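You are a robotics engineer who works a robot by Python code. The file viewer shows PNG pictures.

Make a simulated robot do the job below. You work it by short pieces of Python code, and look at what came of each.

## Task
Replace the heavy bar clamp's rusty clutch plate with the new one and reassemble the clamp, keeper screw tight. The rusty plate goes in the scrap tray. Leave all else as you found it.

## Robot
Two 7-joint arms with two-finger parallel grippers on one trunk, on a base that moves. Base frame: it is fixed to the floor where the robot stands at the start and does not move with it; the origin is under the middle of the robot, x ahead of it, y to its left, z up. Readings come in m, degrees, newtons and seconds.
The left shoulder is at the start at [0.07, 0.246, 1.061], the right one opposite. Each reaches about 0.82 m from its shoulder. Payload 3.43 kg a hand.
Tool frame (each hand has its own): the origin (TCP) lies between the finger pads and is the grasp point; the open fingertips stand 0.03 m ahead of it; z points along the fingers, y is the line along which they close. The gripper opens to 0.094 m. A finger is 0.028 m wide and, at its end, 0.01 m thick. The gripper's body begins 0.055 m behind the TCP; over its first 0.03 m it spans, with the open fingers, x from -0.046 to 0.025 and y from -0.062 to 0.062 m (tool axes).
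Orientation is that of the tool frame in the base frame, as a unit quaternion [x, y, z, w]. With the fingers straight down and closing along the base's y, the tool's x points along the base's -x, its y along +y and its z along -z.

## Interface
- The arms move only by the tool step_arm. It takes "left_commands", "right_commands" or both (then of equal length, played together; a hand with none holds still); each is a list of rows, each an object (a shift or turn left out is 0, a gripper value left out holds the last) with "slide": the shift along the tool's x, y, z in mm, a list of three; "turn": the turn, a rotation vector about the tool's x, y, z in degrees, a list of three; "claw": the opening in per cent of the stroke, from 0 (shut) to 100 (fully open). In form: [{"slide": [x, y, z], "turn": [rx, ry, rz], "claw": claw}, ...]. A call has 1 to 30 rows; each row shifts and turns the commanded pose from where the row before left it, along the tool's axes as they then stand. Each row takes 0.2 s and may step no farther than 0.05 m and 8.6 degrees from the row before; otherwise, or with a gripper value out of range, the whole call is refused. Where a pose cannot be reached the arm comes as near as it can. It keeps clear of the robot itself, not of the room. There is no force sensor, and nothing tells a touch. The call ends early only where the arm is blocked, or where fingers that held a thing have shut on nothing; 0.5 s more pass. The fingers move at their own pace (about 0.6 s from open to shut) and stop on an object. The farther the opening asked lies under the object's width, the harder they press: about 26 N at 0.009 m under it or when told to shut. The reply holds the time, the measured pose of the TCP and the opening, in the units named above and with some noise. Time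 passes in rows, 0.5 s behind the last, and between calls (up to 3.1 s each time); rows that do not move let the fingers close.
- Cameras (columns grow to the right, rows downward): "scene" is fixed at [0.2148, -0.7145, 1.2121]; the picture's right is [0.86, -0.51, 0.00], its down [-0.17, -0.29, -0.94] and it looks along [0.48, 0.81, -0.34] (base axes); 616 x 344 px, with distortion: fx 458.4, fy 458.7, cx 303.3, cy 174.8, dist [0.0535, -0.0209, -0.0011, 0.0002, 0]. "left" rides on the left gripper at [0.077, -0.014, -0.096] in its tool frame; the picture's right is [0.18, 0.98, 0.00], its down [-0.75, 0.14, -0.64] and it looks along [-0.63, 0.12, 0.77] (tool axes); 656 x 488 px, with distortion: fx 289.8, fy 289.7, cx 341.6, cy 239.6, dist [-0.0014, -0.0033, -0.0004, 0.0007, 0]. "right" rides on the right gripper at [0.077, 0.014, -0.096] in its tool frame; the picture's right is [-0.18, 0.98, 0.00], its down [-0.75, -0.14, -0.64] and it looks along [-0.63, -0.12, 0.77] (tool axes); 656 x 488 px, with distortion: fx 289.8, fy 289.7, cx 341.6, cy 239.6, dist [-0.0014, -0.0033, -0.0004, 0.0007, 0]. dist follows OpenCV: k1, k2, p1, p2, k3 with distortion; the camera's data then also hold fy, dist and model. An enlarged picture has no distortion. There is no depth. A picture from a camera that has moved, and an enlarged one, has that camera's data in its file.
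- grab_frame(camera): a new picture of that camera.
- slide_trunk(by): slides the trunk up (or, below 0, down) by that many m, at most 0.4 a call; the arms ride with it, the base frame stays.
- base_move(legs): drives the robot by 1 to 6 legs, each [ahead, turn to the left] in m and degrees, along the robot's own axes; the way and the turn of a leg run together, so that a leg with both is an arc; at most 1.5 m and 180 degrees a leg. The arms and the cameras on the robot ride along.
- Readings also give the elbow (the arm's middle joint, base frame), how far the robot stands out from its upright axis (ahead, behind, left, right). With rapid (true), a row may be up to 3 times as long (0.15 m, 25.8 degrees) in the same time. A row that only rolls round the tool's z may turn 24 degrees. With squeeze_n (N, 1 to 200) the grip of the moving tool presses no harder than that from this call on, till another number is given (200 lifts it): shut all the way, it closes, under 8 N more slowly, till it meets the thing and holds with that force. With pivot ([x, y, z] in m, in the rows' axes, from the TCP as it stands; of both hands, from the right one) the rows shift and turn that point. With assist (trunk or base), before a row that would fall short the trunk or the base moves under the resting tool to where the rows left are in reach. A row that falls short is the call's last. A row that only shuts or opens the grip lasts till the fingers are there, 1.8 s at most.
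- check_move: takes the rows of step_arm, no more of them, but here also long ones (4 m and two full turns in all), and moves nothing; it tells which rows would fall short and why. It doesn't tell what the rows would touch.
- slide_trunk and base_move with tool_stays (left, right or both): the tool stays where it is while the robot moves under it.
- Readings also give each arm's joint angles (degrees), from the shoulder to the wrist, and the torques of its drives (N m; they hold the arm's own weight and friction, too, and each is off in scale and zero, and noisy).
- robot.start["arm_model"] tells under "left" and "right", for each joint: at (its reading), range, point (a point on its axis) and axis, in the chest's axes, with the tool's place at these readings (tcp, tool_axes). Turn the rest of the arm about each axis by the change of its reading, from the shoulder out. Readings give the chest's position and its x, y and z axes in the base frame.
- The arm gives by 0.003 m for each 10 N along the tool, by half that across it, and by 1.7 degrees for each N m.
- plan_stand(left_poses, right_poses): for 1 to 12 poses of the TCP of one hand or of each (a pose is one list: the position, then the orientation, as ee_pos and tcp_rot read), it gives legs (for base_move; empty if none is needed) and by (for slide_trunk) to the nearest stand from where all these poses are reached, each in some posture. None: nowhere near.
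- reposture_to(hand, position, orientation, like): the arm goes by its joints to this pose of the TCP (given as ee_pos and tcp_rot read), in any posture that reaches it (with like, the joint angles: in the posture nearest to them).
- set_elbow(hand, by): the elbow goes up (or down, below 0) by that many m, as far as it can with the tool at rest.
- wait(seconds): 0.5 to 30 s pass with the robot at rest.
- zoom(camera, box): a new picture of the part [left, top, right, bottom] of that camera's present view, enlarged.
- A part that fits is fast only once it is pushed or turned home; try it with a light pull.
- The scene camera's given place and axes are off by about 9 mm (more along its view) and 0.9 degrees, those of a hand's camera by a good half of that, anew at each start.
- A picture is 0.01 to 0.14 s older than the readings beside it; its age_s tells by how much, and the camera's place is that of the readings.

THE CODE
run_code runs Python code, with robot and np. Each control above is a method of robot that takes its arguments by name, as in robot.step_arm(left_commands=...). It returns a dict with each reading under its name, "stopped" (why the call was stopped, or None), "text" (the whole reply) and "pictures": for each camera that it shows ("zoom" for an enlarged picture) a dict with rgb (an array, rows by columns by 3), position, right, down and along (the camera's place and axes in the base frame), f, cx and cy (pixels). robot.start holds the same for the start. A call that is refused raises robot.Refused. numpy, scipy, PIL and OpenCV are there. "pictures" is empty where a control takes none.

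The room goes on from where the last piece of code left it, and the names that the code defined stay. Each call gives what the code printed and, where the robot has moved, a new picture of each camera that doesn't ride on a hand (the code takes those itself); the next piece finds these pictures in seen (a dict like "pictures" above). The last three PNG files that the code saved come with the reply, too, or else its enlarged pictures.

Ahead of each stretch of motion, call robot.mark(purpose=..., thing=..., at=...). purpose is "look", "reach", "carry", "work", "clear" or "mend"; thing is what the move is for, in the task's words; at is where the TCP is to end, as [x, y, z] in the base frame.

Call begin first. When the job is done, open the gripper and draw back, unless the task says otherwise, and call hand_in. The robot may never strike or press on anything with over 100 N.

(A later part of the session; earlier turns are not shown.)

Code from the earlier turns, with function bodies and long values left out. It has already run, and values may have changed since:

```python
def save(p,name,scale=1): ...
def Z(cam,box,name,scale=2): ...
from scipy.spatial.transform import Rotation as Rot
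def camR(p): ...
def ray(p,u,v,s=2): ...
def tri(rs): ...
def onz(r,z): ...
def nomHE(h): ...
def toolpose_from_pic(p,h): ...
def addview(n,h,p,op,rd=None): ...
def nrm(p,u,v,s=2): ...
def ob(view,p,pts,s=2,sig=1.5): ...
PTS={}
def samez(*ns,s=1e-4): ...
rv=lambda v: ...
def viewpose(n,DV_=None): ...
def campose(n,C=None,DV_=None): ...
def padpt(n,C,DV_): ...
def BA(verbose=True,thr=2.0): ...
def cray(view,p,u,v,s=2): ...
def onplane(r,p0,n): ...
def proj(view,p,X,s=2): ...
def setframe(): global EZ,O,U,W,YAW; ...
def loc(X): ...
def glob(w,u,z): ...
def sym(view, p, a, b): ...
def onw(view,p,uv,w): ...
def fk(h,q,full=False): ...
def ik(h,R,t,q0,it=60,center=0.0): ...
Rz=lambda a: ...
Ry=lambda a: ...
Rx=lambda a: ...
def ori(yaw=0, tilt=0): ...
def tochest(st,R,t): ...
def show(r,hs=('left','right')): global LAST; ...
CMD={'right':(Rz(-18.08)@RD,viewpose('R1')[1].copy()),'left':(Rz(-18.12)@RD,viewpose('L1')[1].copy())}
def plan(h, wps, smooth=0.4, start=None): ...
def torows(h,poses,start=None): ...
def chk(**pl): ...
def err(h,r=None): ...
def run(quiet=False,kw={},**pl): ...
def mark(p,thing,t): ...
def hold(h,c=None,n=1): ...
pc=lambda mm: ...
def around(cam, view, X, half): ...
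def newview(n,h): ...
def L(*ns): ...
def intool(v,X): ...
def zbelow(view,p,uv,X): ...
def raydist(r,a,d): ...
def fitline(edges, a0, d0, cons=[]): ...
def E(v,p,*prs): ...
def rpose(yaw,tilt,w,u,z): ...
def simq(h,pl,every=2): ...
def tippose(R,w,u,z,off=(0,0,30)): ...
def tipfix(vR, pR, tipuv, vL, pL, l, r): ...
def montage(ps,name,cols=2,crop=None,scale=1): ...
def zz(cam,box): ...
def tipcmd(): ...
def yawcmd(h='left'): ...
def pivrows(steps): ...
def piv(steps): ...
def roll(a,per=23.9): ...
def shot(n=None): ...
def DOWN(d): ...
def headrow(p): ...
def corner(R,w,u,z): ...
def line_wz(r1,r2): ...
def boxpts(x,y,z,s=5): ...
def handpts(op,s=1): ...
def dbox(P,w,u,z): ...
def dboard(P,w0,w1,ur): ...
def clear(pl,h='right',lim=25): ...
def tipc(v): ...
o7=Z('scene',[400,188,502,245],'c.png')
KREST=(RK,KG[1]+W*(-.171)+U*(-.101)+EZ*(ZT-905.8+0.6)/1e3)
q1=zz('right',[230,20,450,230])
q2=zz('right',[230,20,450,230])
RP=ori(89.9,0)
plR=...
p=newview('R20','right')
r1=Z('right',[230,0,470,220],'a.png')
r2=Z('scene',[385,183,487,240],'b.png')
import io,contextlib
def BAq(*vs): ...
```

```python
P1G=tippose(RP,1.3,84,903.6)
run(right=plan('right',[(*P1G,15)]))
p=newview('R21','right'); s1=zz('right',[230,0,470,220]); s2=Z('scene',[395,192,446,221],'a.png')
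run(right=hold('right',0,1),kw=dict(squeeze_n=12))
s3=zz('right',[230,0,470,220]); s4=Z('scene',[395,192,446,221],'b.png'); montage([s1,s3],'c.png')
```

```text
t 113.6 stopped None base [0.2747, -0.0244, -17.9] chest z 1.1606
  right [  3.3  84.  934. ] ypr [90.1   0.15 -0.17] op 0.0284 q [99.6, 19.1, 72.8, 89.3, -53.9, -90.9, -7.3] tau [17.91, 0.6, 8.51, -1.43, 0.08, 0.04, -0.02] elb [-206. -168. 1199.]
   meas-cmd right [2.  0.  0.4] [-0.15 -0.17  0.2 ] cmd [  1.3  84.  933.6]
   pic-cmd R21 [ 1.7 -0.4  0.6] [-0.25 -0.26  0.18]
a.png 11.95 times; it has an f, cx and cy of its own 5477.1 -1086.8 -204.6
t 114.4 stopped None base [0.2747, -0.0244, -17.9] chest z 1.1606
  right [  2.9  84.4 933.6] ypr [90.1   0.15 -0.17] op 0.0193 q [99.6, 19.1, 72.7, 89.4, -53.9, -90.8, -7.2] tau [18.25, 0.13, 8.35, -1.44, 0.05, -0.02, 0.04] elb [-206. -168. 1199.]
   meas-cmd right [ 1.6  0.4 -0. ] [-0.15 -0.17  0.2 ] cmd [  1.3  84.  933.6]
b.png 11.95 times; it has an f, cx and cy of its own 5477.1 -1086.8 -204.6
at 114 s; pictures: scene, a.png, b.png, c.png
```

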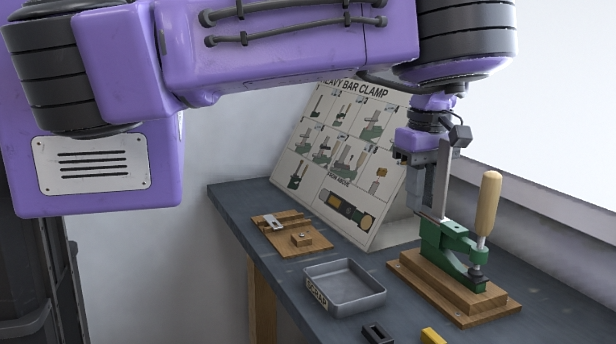

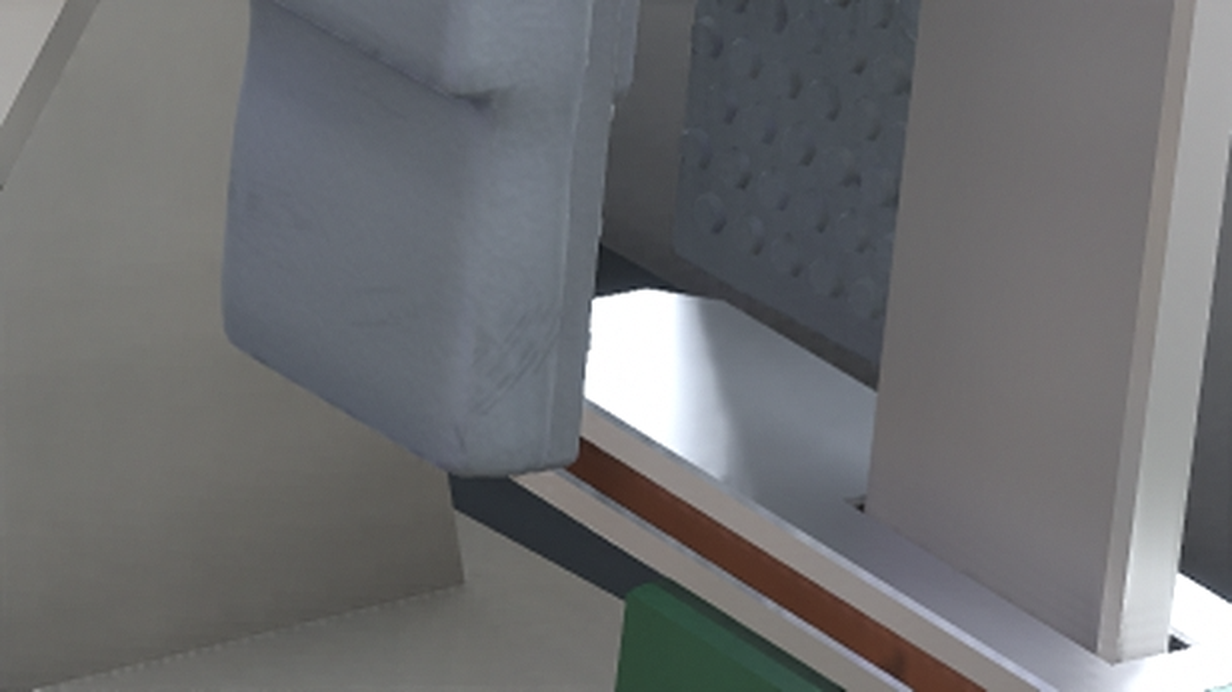

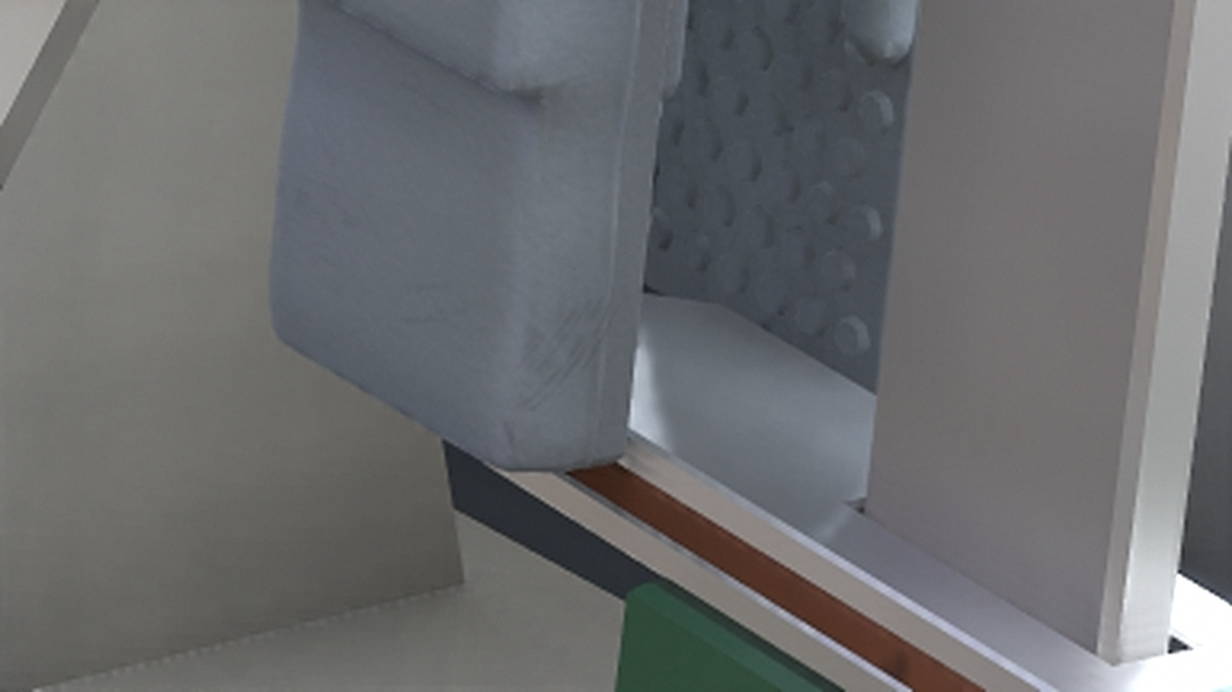

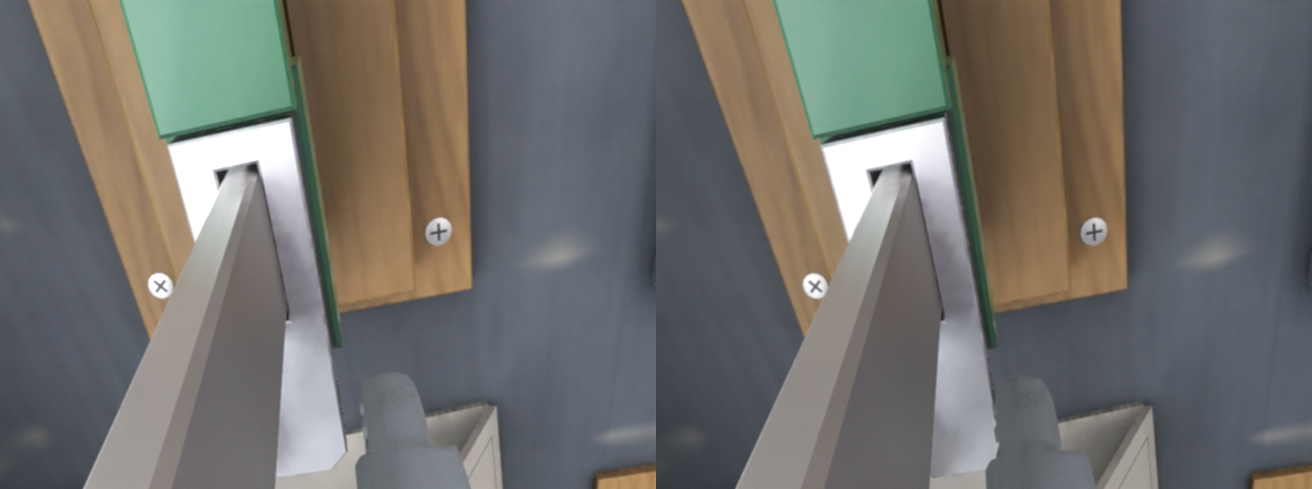

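```python
mark('carry','top clutch plate',P1G[1]+EZ*.134)
run(right=plan('right',[(None,P1G[1]+EZ*.02,30)]))
s5=zz('right',[230,0,470,220]); s6=Z('scene',[385,183,487,240],'a.png'); montage([s3,s5],'c.png')
```

```text
t 116.0 stopped None base [0.2747, -0.0244, -17.9] chest z 1.1624
  right [  3.8  83.9 955.5] ypr [90.1   0.16 -0.01] op 0.0195 q [100.9, 19.5, 74.3, 89.6, -51.5, -93.6, -6.3] tau [19.02, 0.46, 8.81, -1.72, 0.11, -0.06, 0.0] elb [-208. -170. 1206.]
   meas-cmd right [ 2.5 -0.1  1.9] [-0.16 -0.01  0.2 ] cmd [  1.3  84.  953.6]
a.png 6.10 times; it has an f, cx and cy of its own 2796.6 -496.3 -50.1
at 116 s; pictures: scene, a.png, c.png
```

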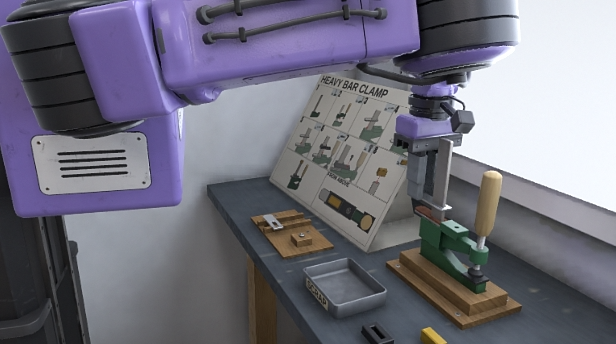

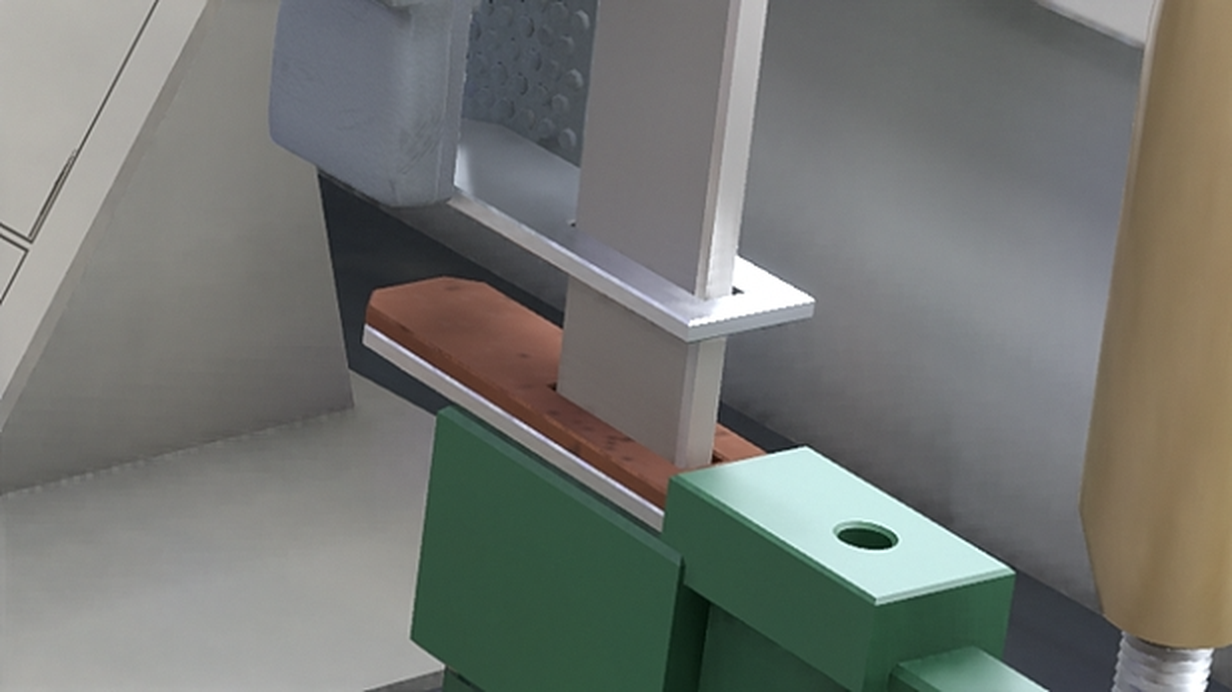

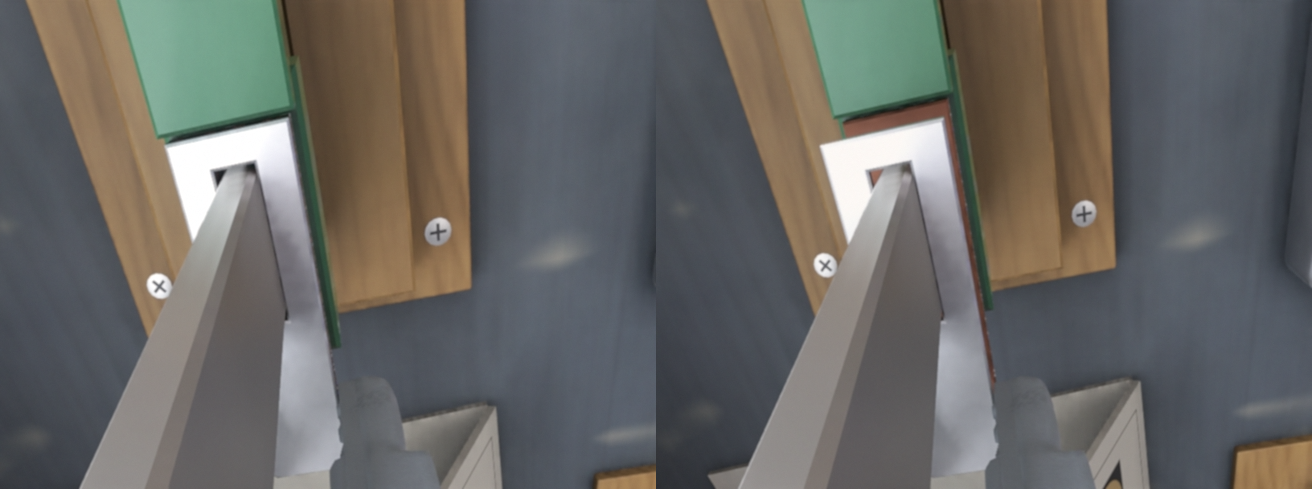

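```python
run(right=plan('right',[(None,P1G[1]+EZ*.134,50)]))
PTOP=CMD['right']
p=newview('R22','right'); t1=Z('right',[230,0,470,220],'a.png'); t2=Z('scene',[395,108,497,165],'b.png')
P1REST=tippose(RP,-131,326,817.3)
plR=plan('right',[(*tippose(RP,-60,105,1038),130),(*tippose(RP,-131,300,900),200),(*tippose(RP,-131,326,850),150),(None,P1REST[1]+EZ*.004,50)])
chk(right=plR); clear(plR); simq('right',plR,4)
```

```text
t 119.3 stopped None base [0.2747, -0.0244, -17.9] chest z 1.1607
  right [   3.2   84.9 1067.7] ypr [90.1   0.08 -0.09] op 0.0195 q [112.7, 19.2, 77.9, 86.7, -35.2, -105.6, -3.9] tau [18.66, 1.03, 8.48, -2.91, 0.08, -0.07, 0.01] elb [-222. -167. 1265.]
   meas-cmd right [1.9 0.9 0.1] [-0.08 -0.09  0.2 ] cmd [   1.3   84.  1067.6]
   pic-cmd R22 [ 2.  -0.   2.8] [-0.17 -0.12  0.11]
a.png 2.21 times; it has an f, cx and cy of its own 641.4 309.7 532.1
b.png 6.09 times; it has an f, cx and cy of its own 2792.7 -554.9 405.1
16 rows: every row is in reach
clearance {('bar', 'tips'): (18.0, 0), ('table', 'tips'): (21.0, 15)}
0 [ 113.   20.   78.   89.  -35. -105.   -3.] 0.0 elb [-224. -168. 1265.] tcp [  -5.   86. 1068.]
4 [114.  17.  78. 102. -39. -97.   9.] 0.0 elb [-219. -153. 1271.] tcp [ -76.  148. 1038.]
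8 [107.  -5.  75.  95. -49. -86.  19.] 0.0 elb [-184.  -48. 1236.] tcp [-119.  268.  953.]
12 [ 97. -19.  68.  83. -57. -80.  19.] 0.0 elb [-182.   18. 1184.] tcp [-131.  326.  871.]
15 [ 95. -19.  67.  81. -59. -78.  18.] 0.0 elb [-182.   21. 1172.] tcp [-131.  326.  851.]
at 119 s; pictures: scene, a.png, b.png
```

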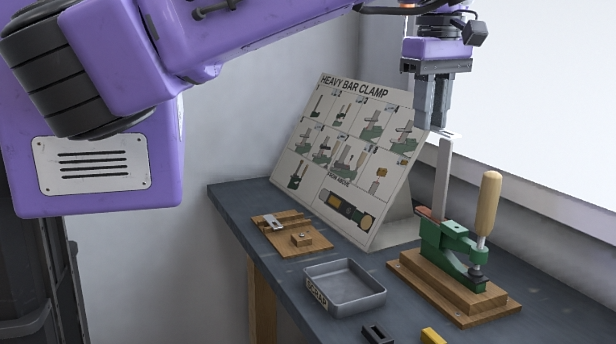

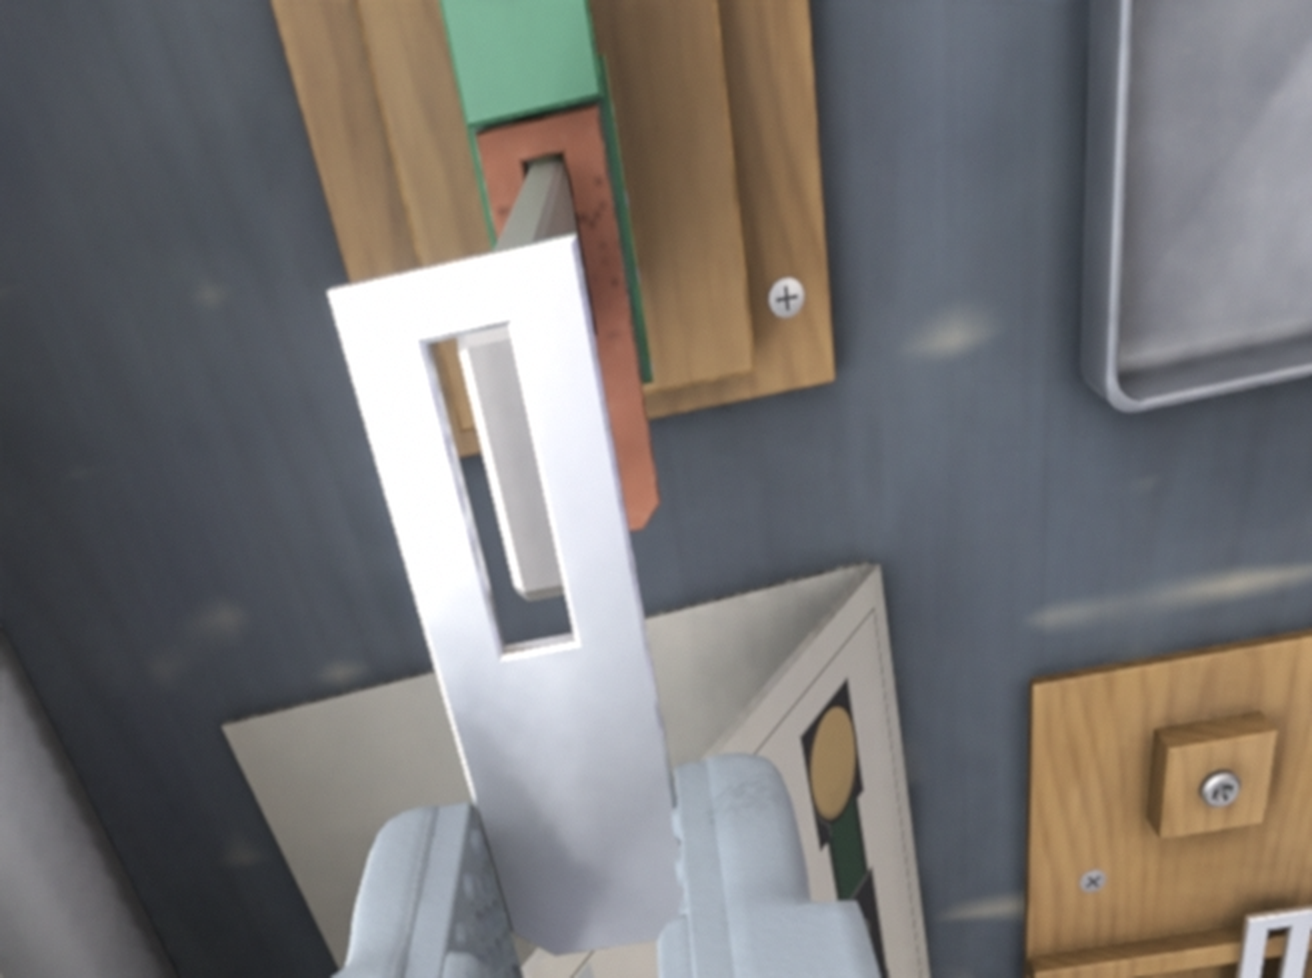

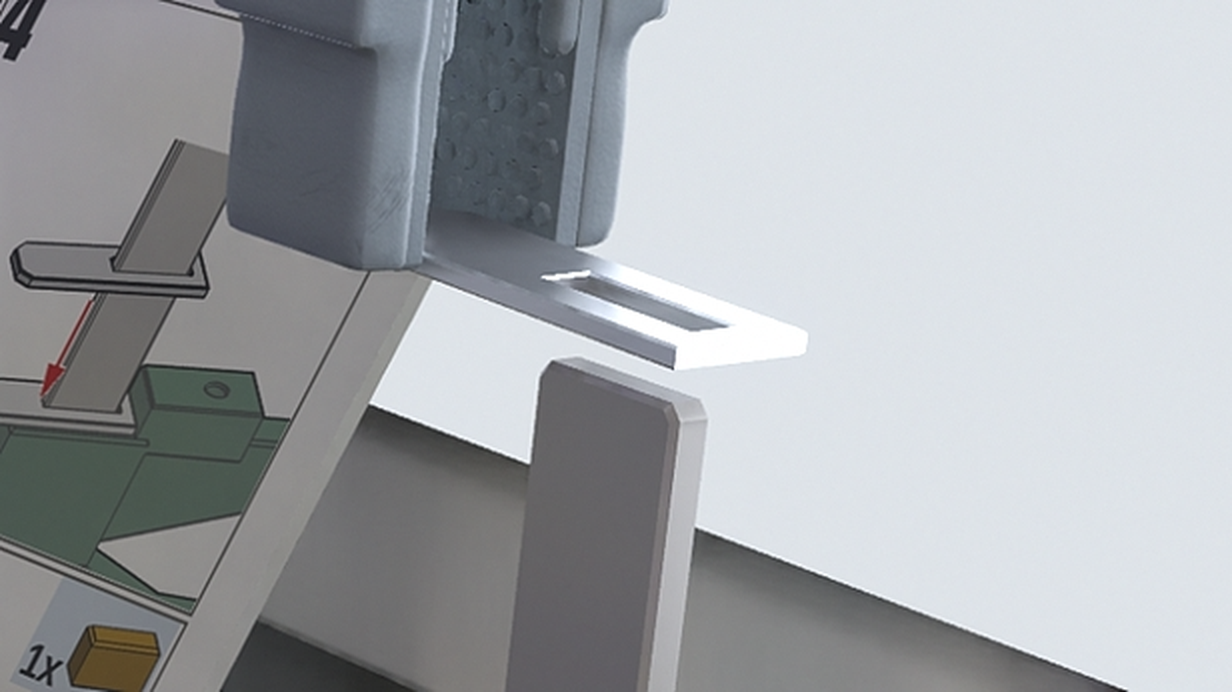

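```python
P1REST=tippose(RP,-131,326,817.7)
plR=plan('right',[(*tippose(RP,-60,105,1039),130),(*tippose(RP,-131,300,900),200),(*tippose(RP,-131,326,850),150),(None,P1REST[1]+EZ*.008,70),(None,P1REST[1],20)])
mark('carry','top clutch plate',P1REST[1])
run(right=plR)
p=newview('R23','right'); u1=Z('right',[210,0,510,230],'a.png'); u2=Z('scene',[240,193,342,250],'b.png')
```

```text
t 123.0 stopped None base [0.2747, -0.0244, -17.9] chest z 1.1609
  right [-128.9  325.9  849.4] ypr [90.1   0.16 -0.01] op 0.0195 q [94.8, -19.8, 66.3, 80.7, -58.9, -77.9, 17.6] tau [13.26, 0.88, 7.58, -1.72, -0.04, 0.11, -0.02] elb [-182.   22. 1173.]
   meas-cmd right [ 2.1 -0.1  1.7] [-0.16 -0.01  0.2 ] cmd [-131.   326.   847.7]
   pic-cmd R23 [ 1.3 -0.3  1.2] [-0.23 -0.11  0.22]
a.png 2.12 times; it has an f, cx and cy of its own 613.4 289.3 508.9
b.png 6.04 times; it has an f, cx and cy of its own 2770.0 381.9 -108.6
at 123 s; pictures: scene, a.png, b.png
```

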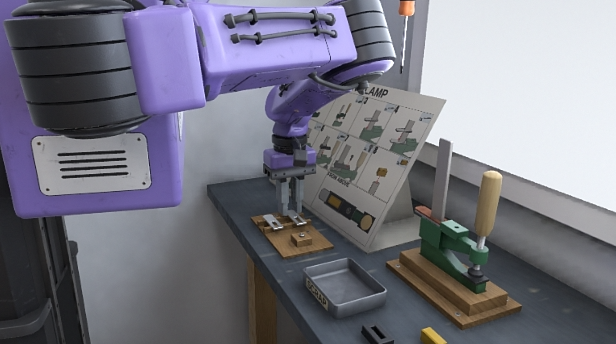

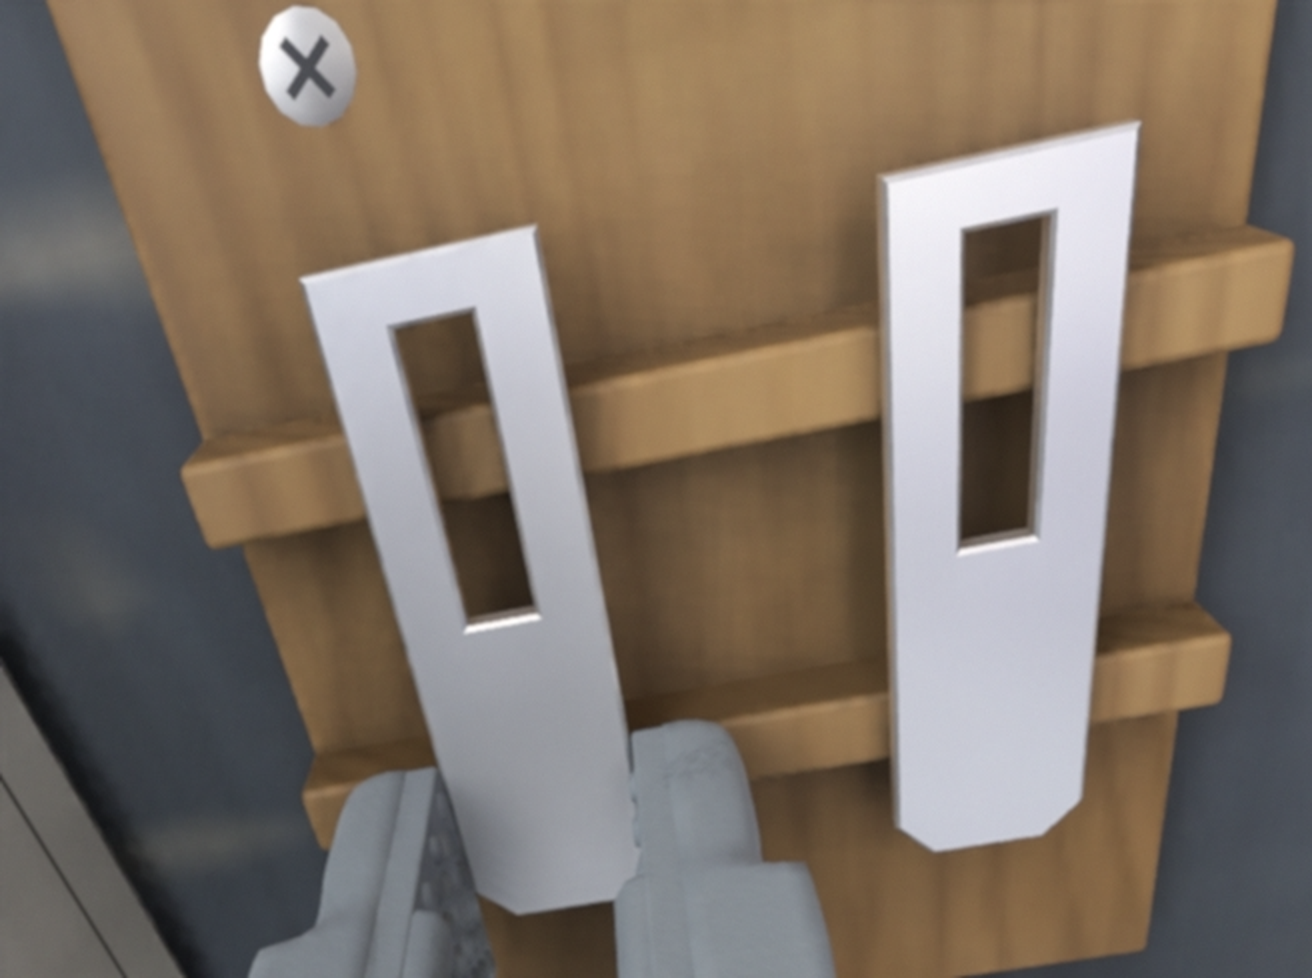

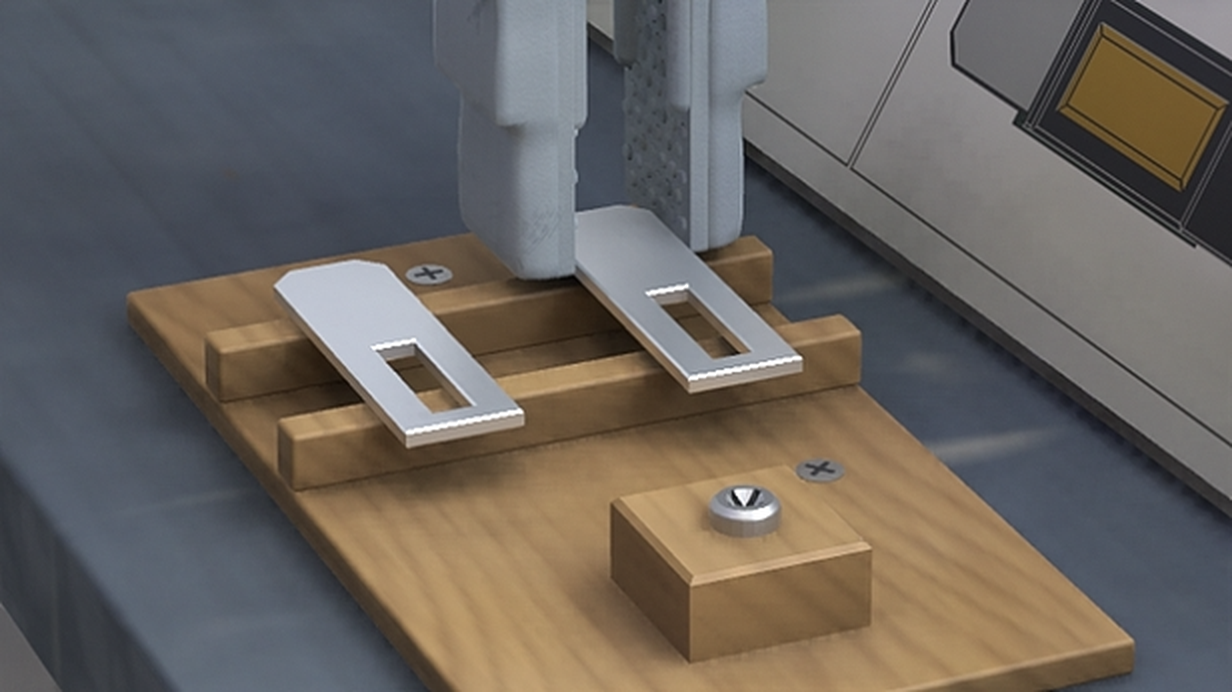

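```python
ob('R23',u1,{'hs1':(307,67,2),'np1':(1142,122,3),'np2':(882,179,3),'hbFL':(1146,949,3),'@R23:++':(631,733,2.5),'@R23:+-':(438,767,2.5),'np3':(1082,800,2.5),'np4':(897,826,2.5),'tp1':(538,223,3),'tp2':(298,278,3)})
ob('S',u2,{'np3':(274,286,2),'np4':(386,265,2.5),'tp1':(689,381,2),'tp2':(803,359,2),'@R23:++':(576,275,2),'@R23:+-':(691,252,2)})
BAq('R23'); L('np1','np2','np3','np4','tp1','tp2')
print('tip',tipc('R23'),'cmd',loc(CMD['right'][1]+CMD['right'][0][:,2]*.03))
print(intool('R23',PTS['tp1']),intool('R23',PTS['tp2']))
```

```text
rms 0.43285374610662003 cost 83.07634777470959
  big R1 bd4R [-2.2 -1.6]
pad [-0.26  0.81 -0.09] [] +- [0.06 0.05 0.34] []
R23 [ 0.17 -0.18 -0.1 ] [ 0.01 -0.01 -0.02]
np1 [-186.9  268.1  818.5]
np2 [-166.7  268.1  818.5]
np3 [-186.7  329.3  818.4]
np4 [-166.7  328.8  818.7]
tp1 [-139.2  265.8  819.7]
tp2 [-118.9  265.9  819.7]
tip [-129.   325.5  819.1] cmd [-131.   326.   817.7]
[59.71 10.29 29.58] [59.65 -9.97 29.62]
at 123 s; pictures: none, as the robot has not moved
```

```python
P1REST=(RP,P1REST[1]-EZ*.0015)
run(right=[(*P1REST,0),(*P1REST,0),(*P1REST,pc(28))])
p=newview('R24','right'); u3=zz('right',[210,0,510,230])
P2G=tippose(RP,1.3,84,900.7)
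plR=plan('right',[(None,P1REST[1]+EZ*.03,100),(*tippose(RP,-85,105,925),220),(*tippose(RP,0.8,98,922),130),(*tippose(RP,1.3,85,910),40),(*P2G,15)])
clear(plR)
mark('reach','rusty clutch plate',P2G[1])
run(right=plR)
p=newview('R25','right'); v1=zz('right',[230,0,470,220]); v2=Z('scene',[395,192,446,221],'a.png'); montage([u1,u3,s1,v1],'b.png')
```

```text
t 124.1 stopped None base [0.2747, -0.0244, -17.9] chest z 1.1608
  right [-127.9  326.9  846.5] ypr [90.1   0.24 -0.09] op 0.0284 q [94.6, -20.1, 66.0, 80.3, -59.0, -77.8, 17.5] tau [13.34, 1.77, 8.1, -1.45, 0.09, 0.03, -0.02] elb [-181.   22. 1173.]
   meas-cmd right [3.1 0.9 0.3] [-0.24 -0.09  0.2 ] cmd [-131.   326.   846.2]
   pic-cmd R24 [ 1.8 -0.1  0.8] [-0.28 -0.2   0.19]
clearance {('table', 'tips'): (20.9, 0), ('bar', 'body'): (6.0, 17), ('bar', 'cam'): (7.7, 13), ('board', 'body'): (24.3, 11), ('bar', 'tips'): (18.2, 17), ('jaw', 'tips'): (5.6, 17), ('bar', 'fing'): (18.2, 17), ('bar', 'flange'): (6.7, 17)}
t 128.1 stopped None base [0.2747, -0.0244, -17.9] chest z 1.1608
  right [  2.9  82.9 930.7] ypr [90.1   0.24 -0.09] op 0.0284 q [102.2, 17.9, 69.0, 89.0, -52.3, -87.3, -9.3] tau [17.98, 0.56, 8.13, -1.54, -0.07, 0.11, -0.01] elb [-205. -163. 1212.]
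   meas-cmd right [ 1.6 -1.1  0. ] [-0.24 -0.09  0.2 ] cmd [  1.3  84.  930.7]
   pic-cmd R25 [1.6 0.4 0.4] [-0.23 -0.14  0.12]
a.png 11.95 times; it has an f, cx and cy of its own 5477.1 -1086.8 -204.6
at 128 s; pictures: scene, a.png, b.png
```

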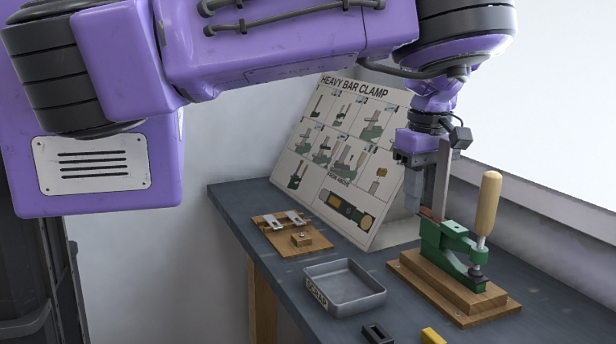

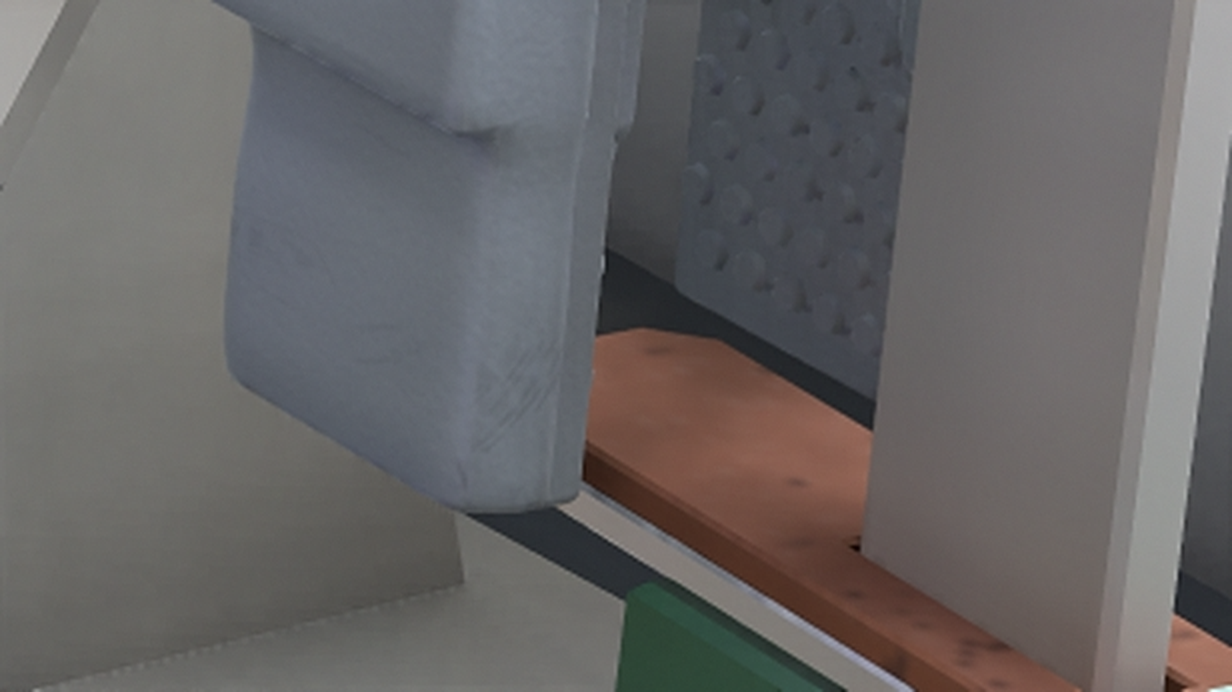

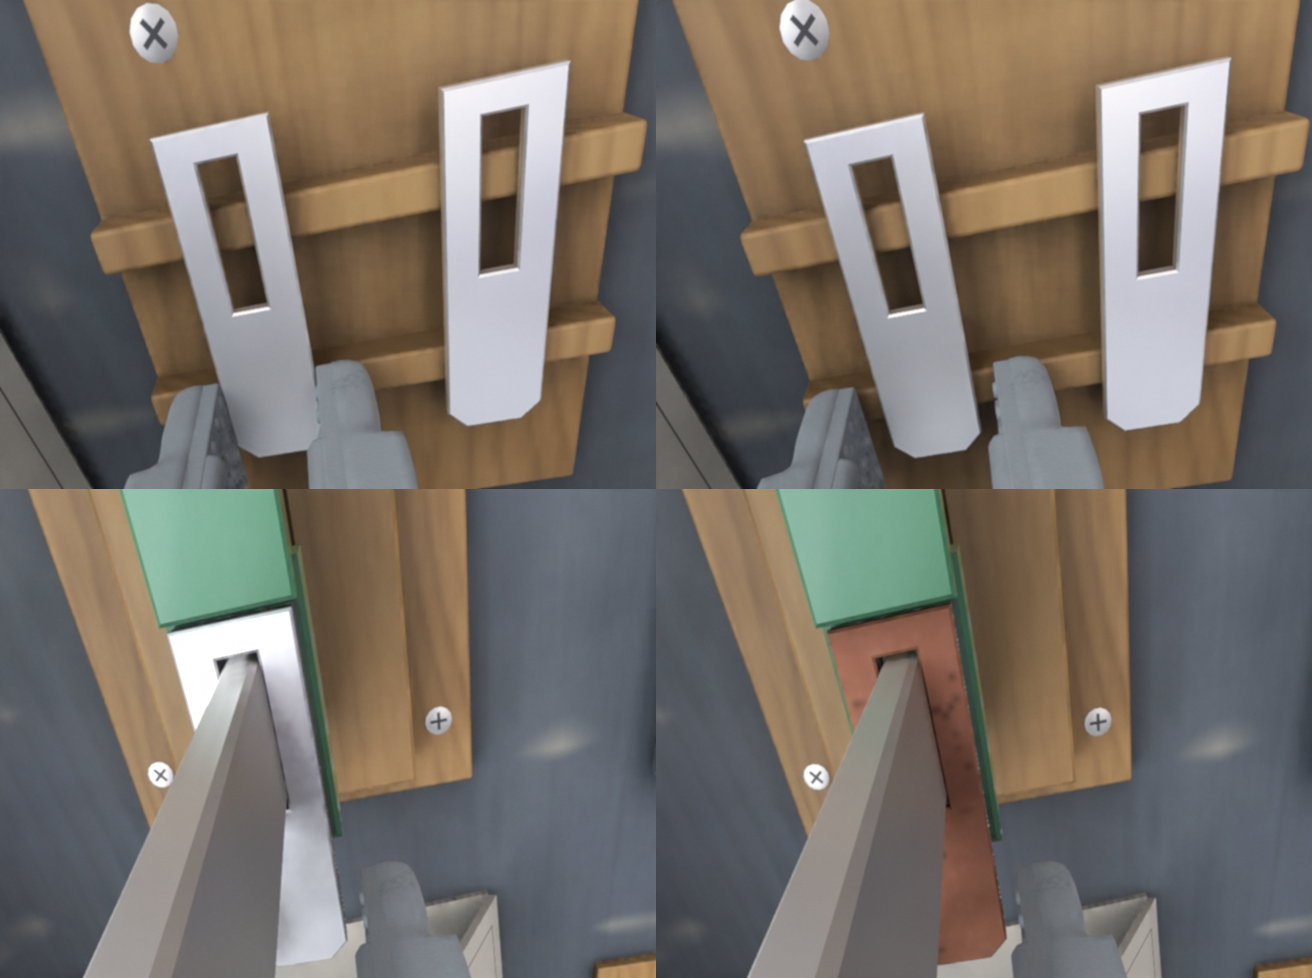

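```python
run(right=hold('right',0,1))
v3=Z('scene',[395,192,446,221],'a.png',1)
mark('carry','rusty clutch plate',tippose(RP,-157,78,805)[1])
run(right=plan('right',[(None,P2G[1]+EZ*.023,30)]))
v4=Z('scene',[385,183,487,240],'b.png')
```

```text
t 128.9 stopped None base [0.2747, -0.0244, -17.9] chest z 1.1608
  right [  2.5  83.1 931.1] ypr [90.1   0.16 -0.01] op 0.0196 q [102.3, 17.8, 68.9, 89.0, -52.1, -87.3, -9.2] tau [18.82, 0.5, 8.39, -2.08, 0.07, -0.04, -0.05] elb [-206. -162. 1209.]
   meas-cmd right [ 1.2 -0.9  0.4] [-0.16 -0.01  0.2 ] cmd [  1.3  84.  930.7]
a.png 11.95 times; it has an f, cx and cy of its own 5477.1 -1086.8 -204.6
t 130.6 stopped None base [0.2747, -0.0244, -17.9] chest z 1.1607
  right [  2.6  83.6 953.7] ypr [89.94  0.16 -0.01] op 0.0194 q [104.5, 18.6, 70.3, 89.8, -49.3, -90.0, -8.4] tau [18.95, 1.92, 8.51, -1.66, 0.05, -0.11, -0.04] elb [-210. -167. 1222.]
   meas-cmd right [ 1.3 -0.4 -0. ] [-0.16 -0.01  0.04] cmd [  1.3  84.  953.7]
b.png 6.10 times; it has an f, cx and cy of its own 2796.6 -496.3 -50.1
at 131 s; pictures: scene, a.png, b.png
```

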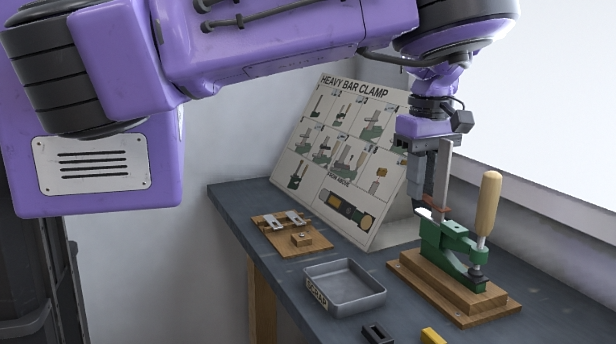

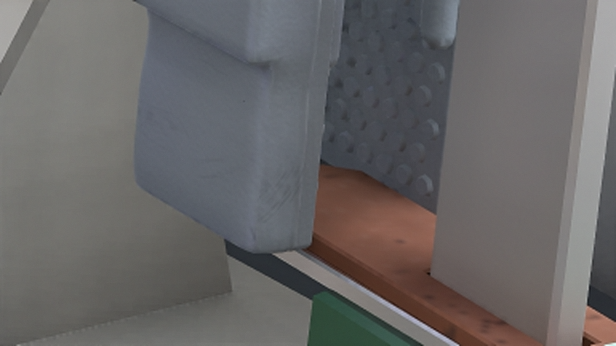

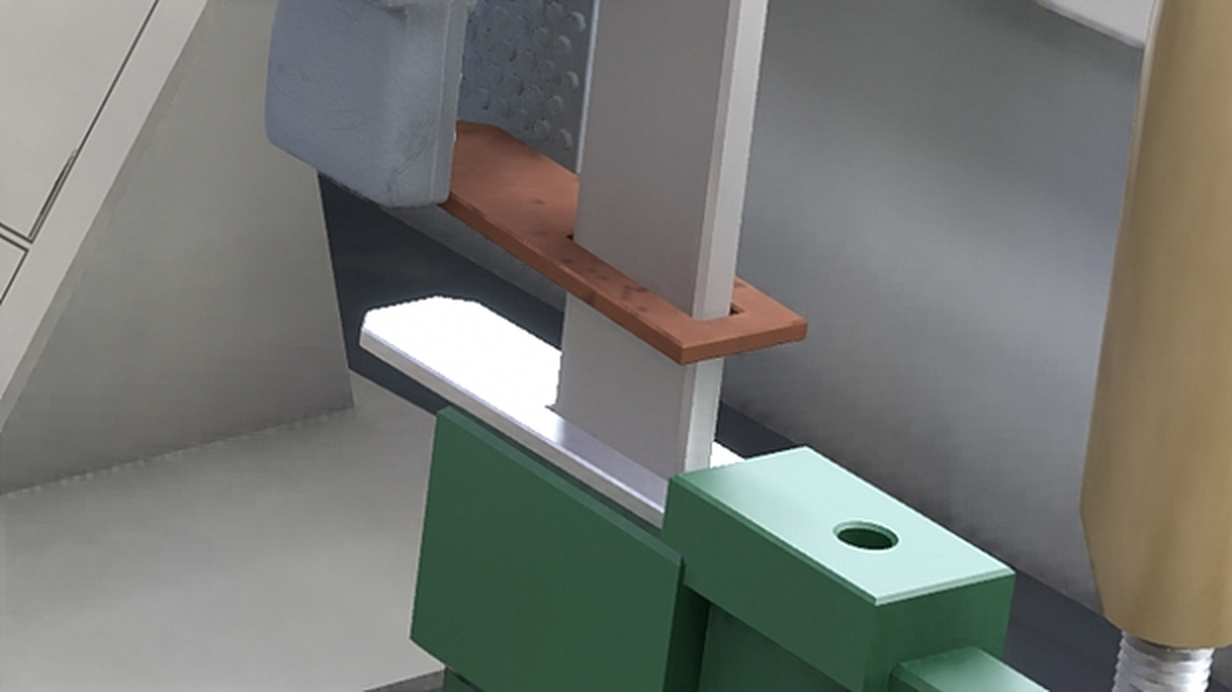

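```python
p=newview('R26','right'); v5=Z('right',[230,0,470,220],'a.png'); v6=Z('scene',[400,186,456,218],'b.png'); montage([s5,v5],'c.png')
```

```text
pic-cmd R26 [ 0.8 -0.2  1.3] [-0.26  0.12  0.21]
a.png 2.21 times; it has an f, cx and cy of its own 641.4 309.7 532.1
b.png 10.86 times; it has an f, cx and cy of its own 4980.5 -1040.6 -121.5
at 131 s; pictures: a.png, b.png, c.png
```

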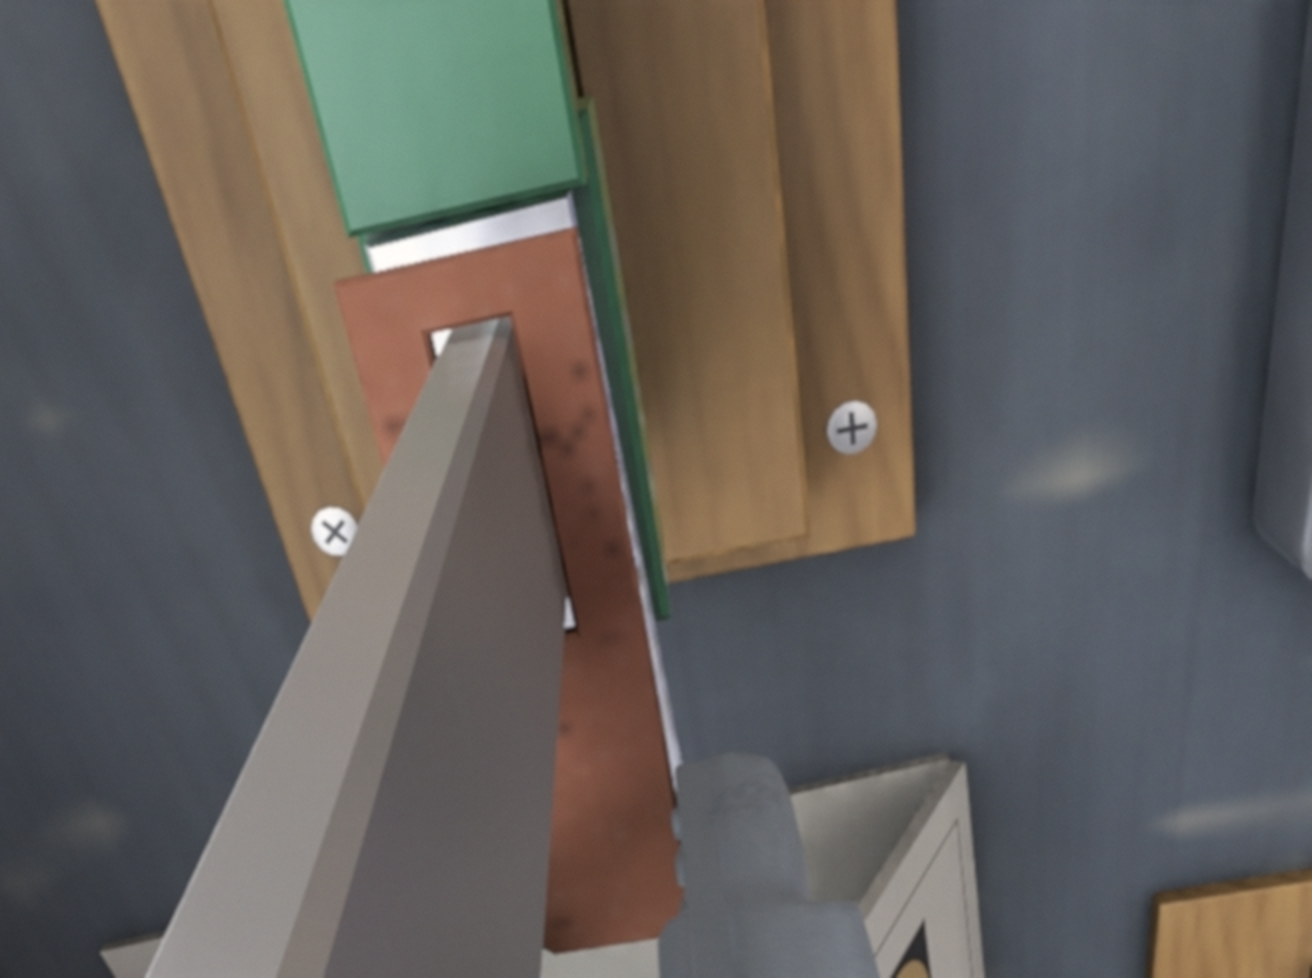

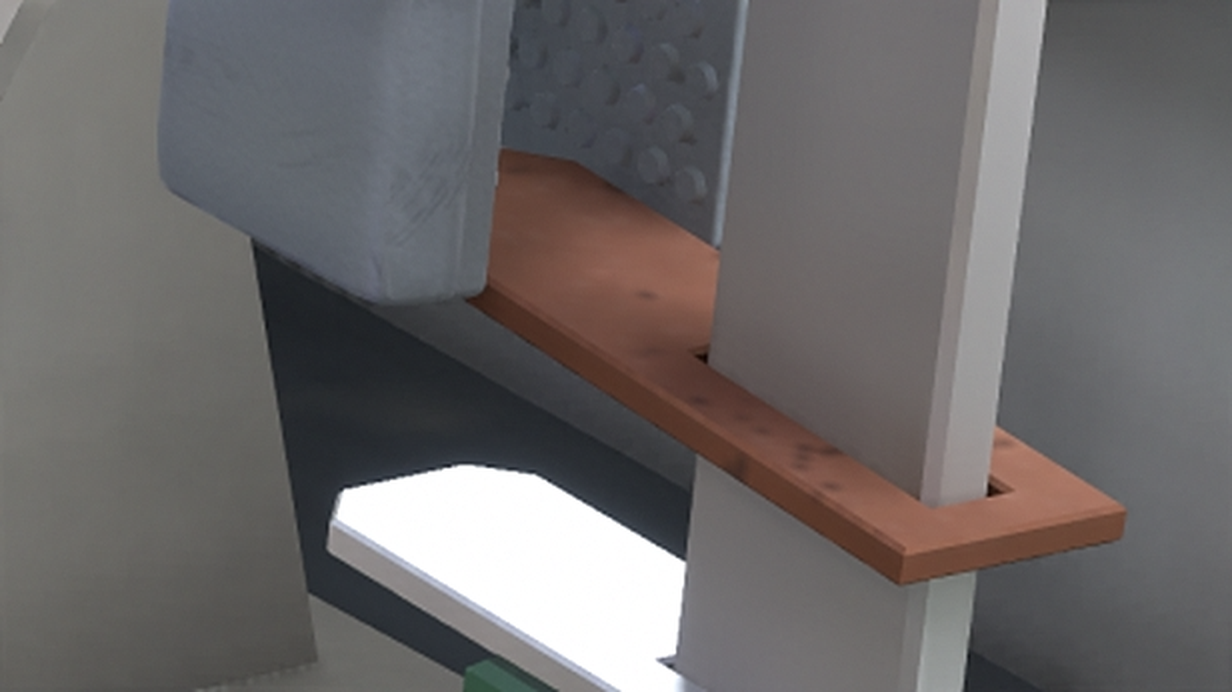

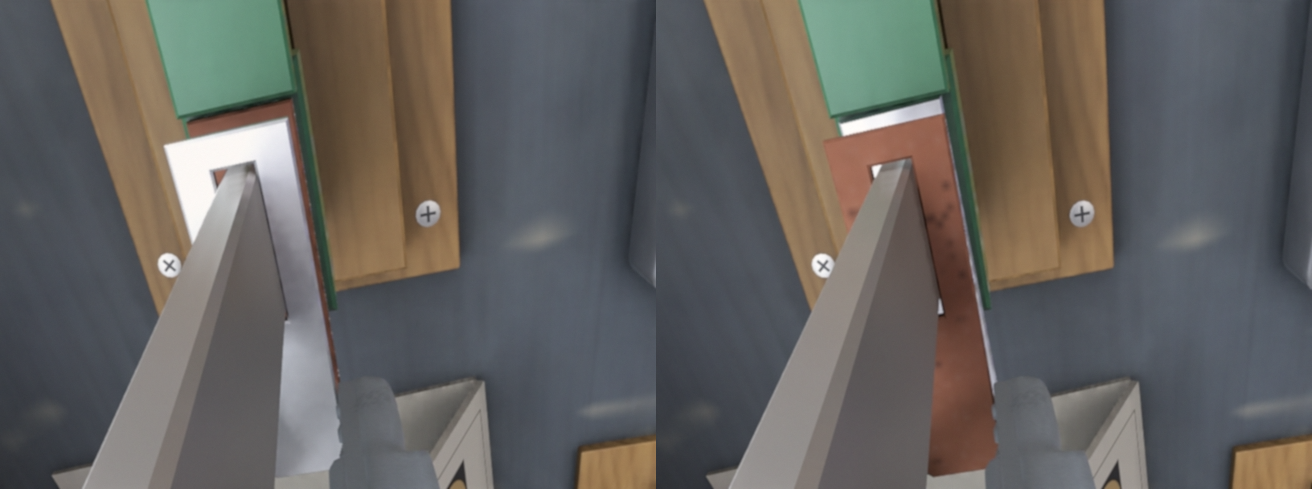

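```python
t0=CMD['right'][1]-U*.0007
run(right=plan('right',[(None,t0+EZ*.001,5),(None,t0+EZ*.09,45)]),kw=dict(squeeze_n=18))
v7=zz('right',[230,0,470,220]); v8=Z('scene',[395,118,497,175],'b.png'); montage([v5,v7],'c.png')
```

```text
t 132.3 stopped stopped in row 7 (right hand): the held thing left the tool; the commanded pose is now the measured one base [0.2747, -0.0244, -17.9] chest z 1.16
  right [  3.   83.2 992. ] ypr [89.94  0.08 -0.09] op 0.0 q [108.1, 19.1, 72.0, 89.6, -44.3, -94.1, -7.6] tau [18.64, 1.72, 8.26, -2.13, 0.15, -0.03, -0.03] elb [-215. -168. 1240.]
   meas-cmd right [  1.7  -0.1 -51.7] [-0.08 -0.09  0.04] cmd [   1.3   83.3 1043.7]
Traceback (most recent call last):
  File "code79", line 3, in <module>
    run(right=plan('right',[(None,t0+EZ*.001,5),(None,t0+EZ*.09,45)]),kw=dict(squeeze_n=18))
    ~~~^^^^^^^^^^^^^^^^^^^^^^^^^^^^^^^^^^^^^^^^^^^^^^^^^^^^^^^^^^^^^^^^^^^^^^^^^^^^^^^^^^^^^
  File "code17", line 50, in run
    if r['stopped']: raise RuntimeError('stopped: '+str(r['stopped']))
                     ^^^^^^^^^^^^^^^^^^^^^^^^^^^^^^^^^^^^^^^^^^^^^^^^^
RuntimeError: stopped: stopped in row 7 (right hand): the held thing left the tool; the commanded pose is now the measured one
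at 132 s; pictures: scene
```

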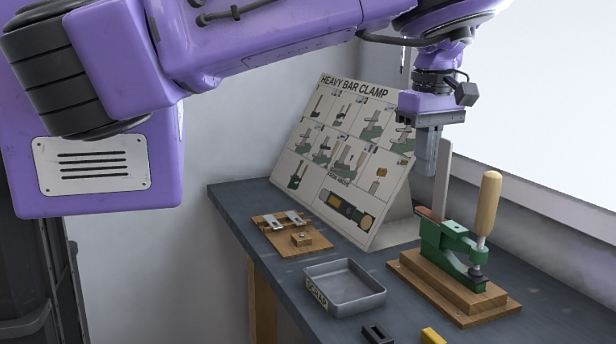

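```python
def resync(h):
    CMD[h]=(Rot.from_quat(LAST[h+'_tcp_rot']).as_matrix(),np.array(LAST[h+'_ee_pos']))
resync('right')
p=newview('R27','right'); w1=Z('right',[230,0,470,220],'a.png'); w2=Z('scene',[385,165,497,235],'b.png'); w3=Z('scene',[402,197,453,226],'c.png')
```

```text
pic-cmd R27 [0.3 0.  0.7] [-0.02 -0.    0.2 ]
a.png 2.21 times; it has an f, cx and cy of its own 641.4 309.7 532.1
b.png 4.97 times; it has an f, cx and cy of its own 2277.9 -371.7 48.2
c.png 11.98 times; it has an f, cx and cy of its own 5492.3 -1173.4 -264.8
at 132 s; pictures: a.png, b.png, c.png
```

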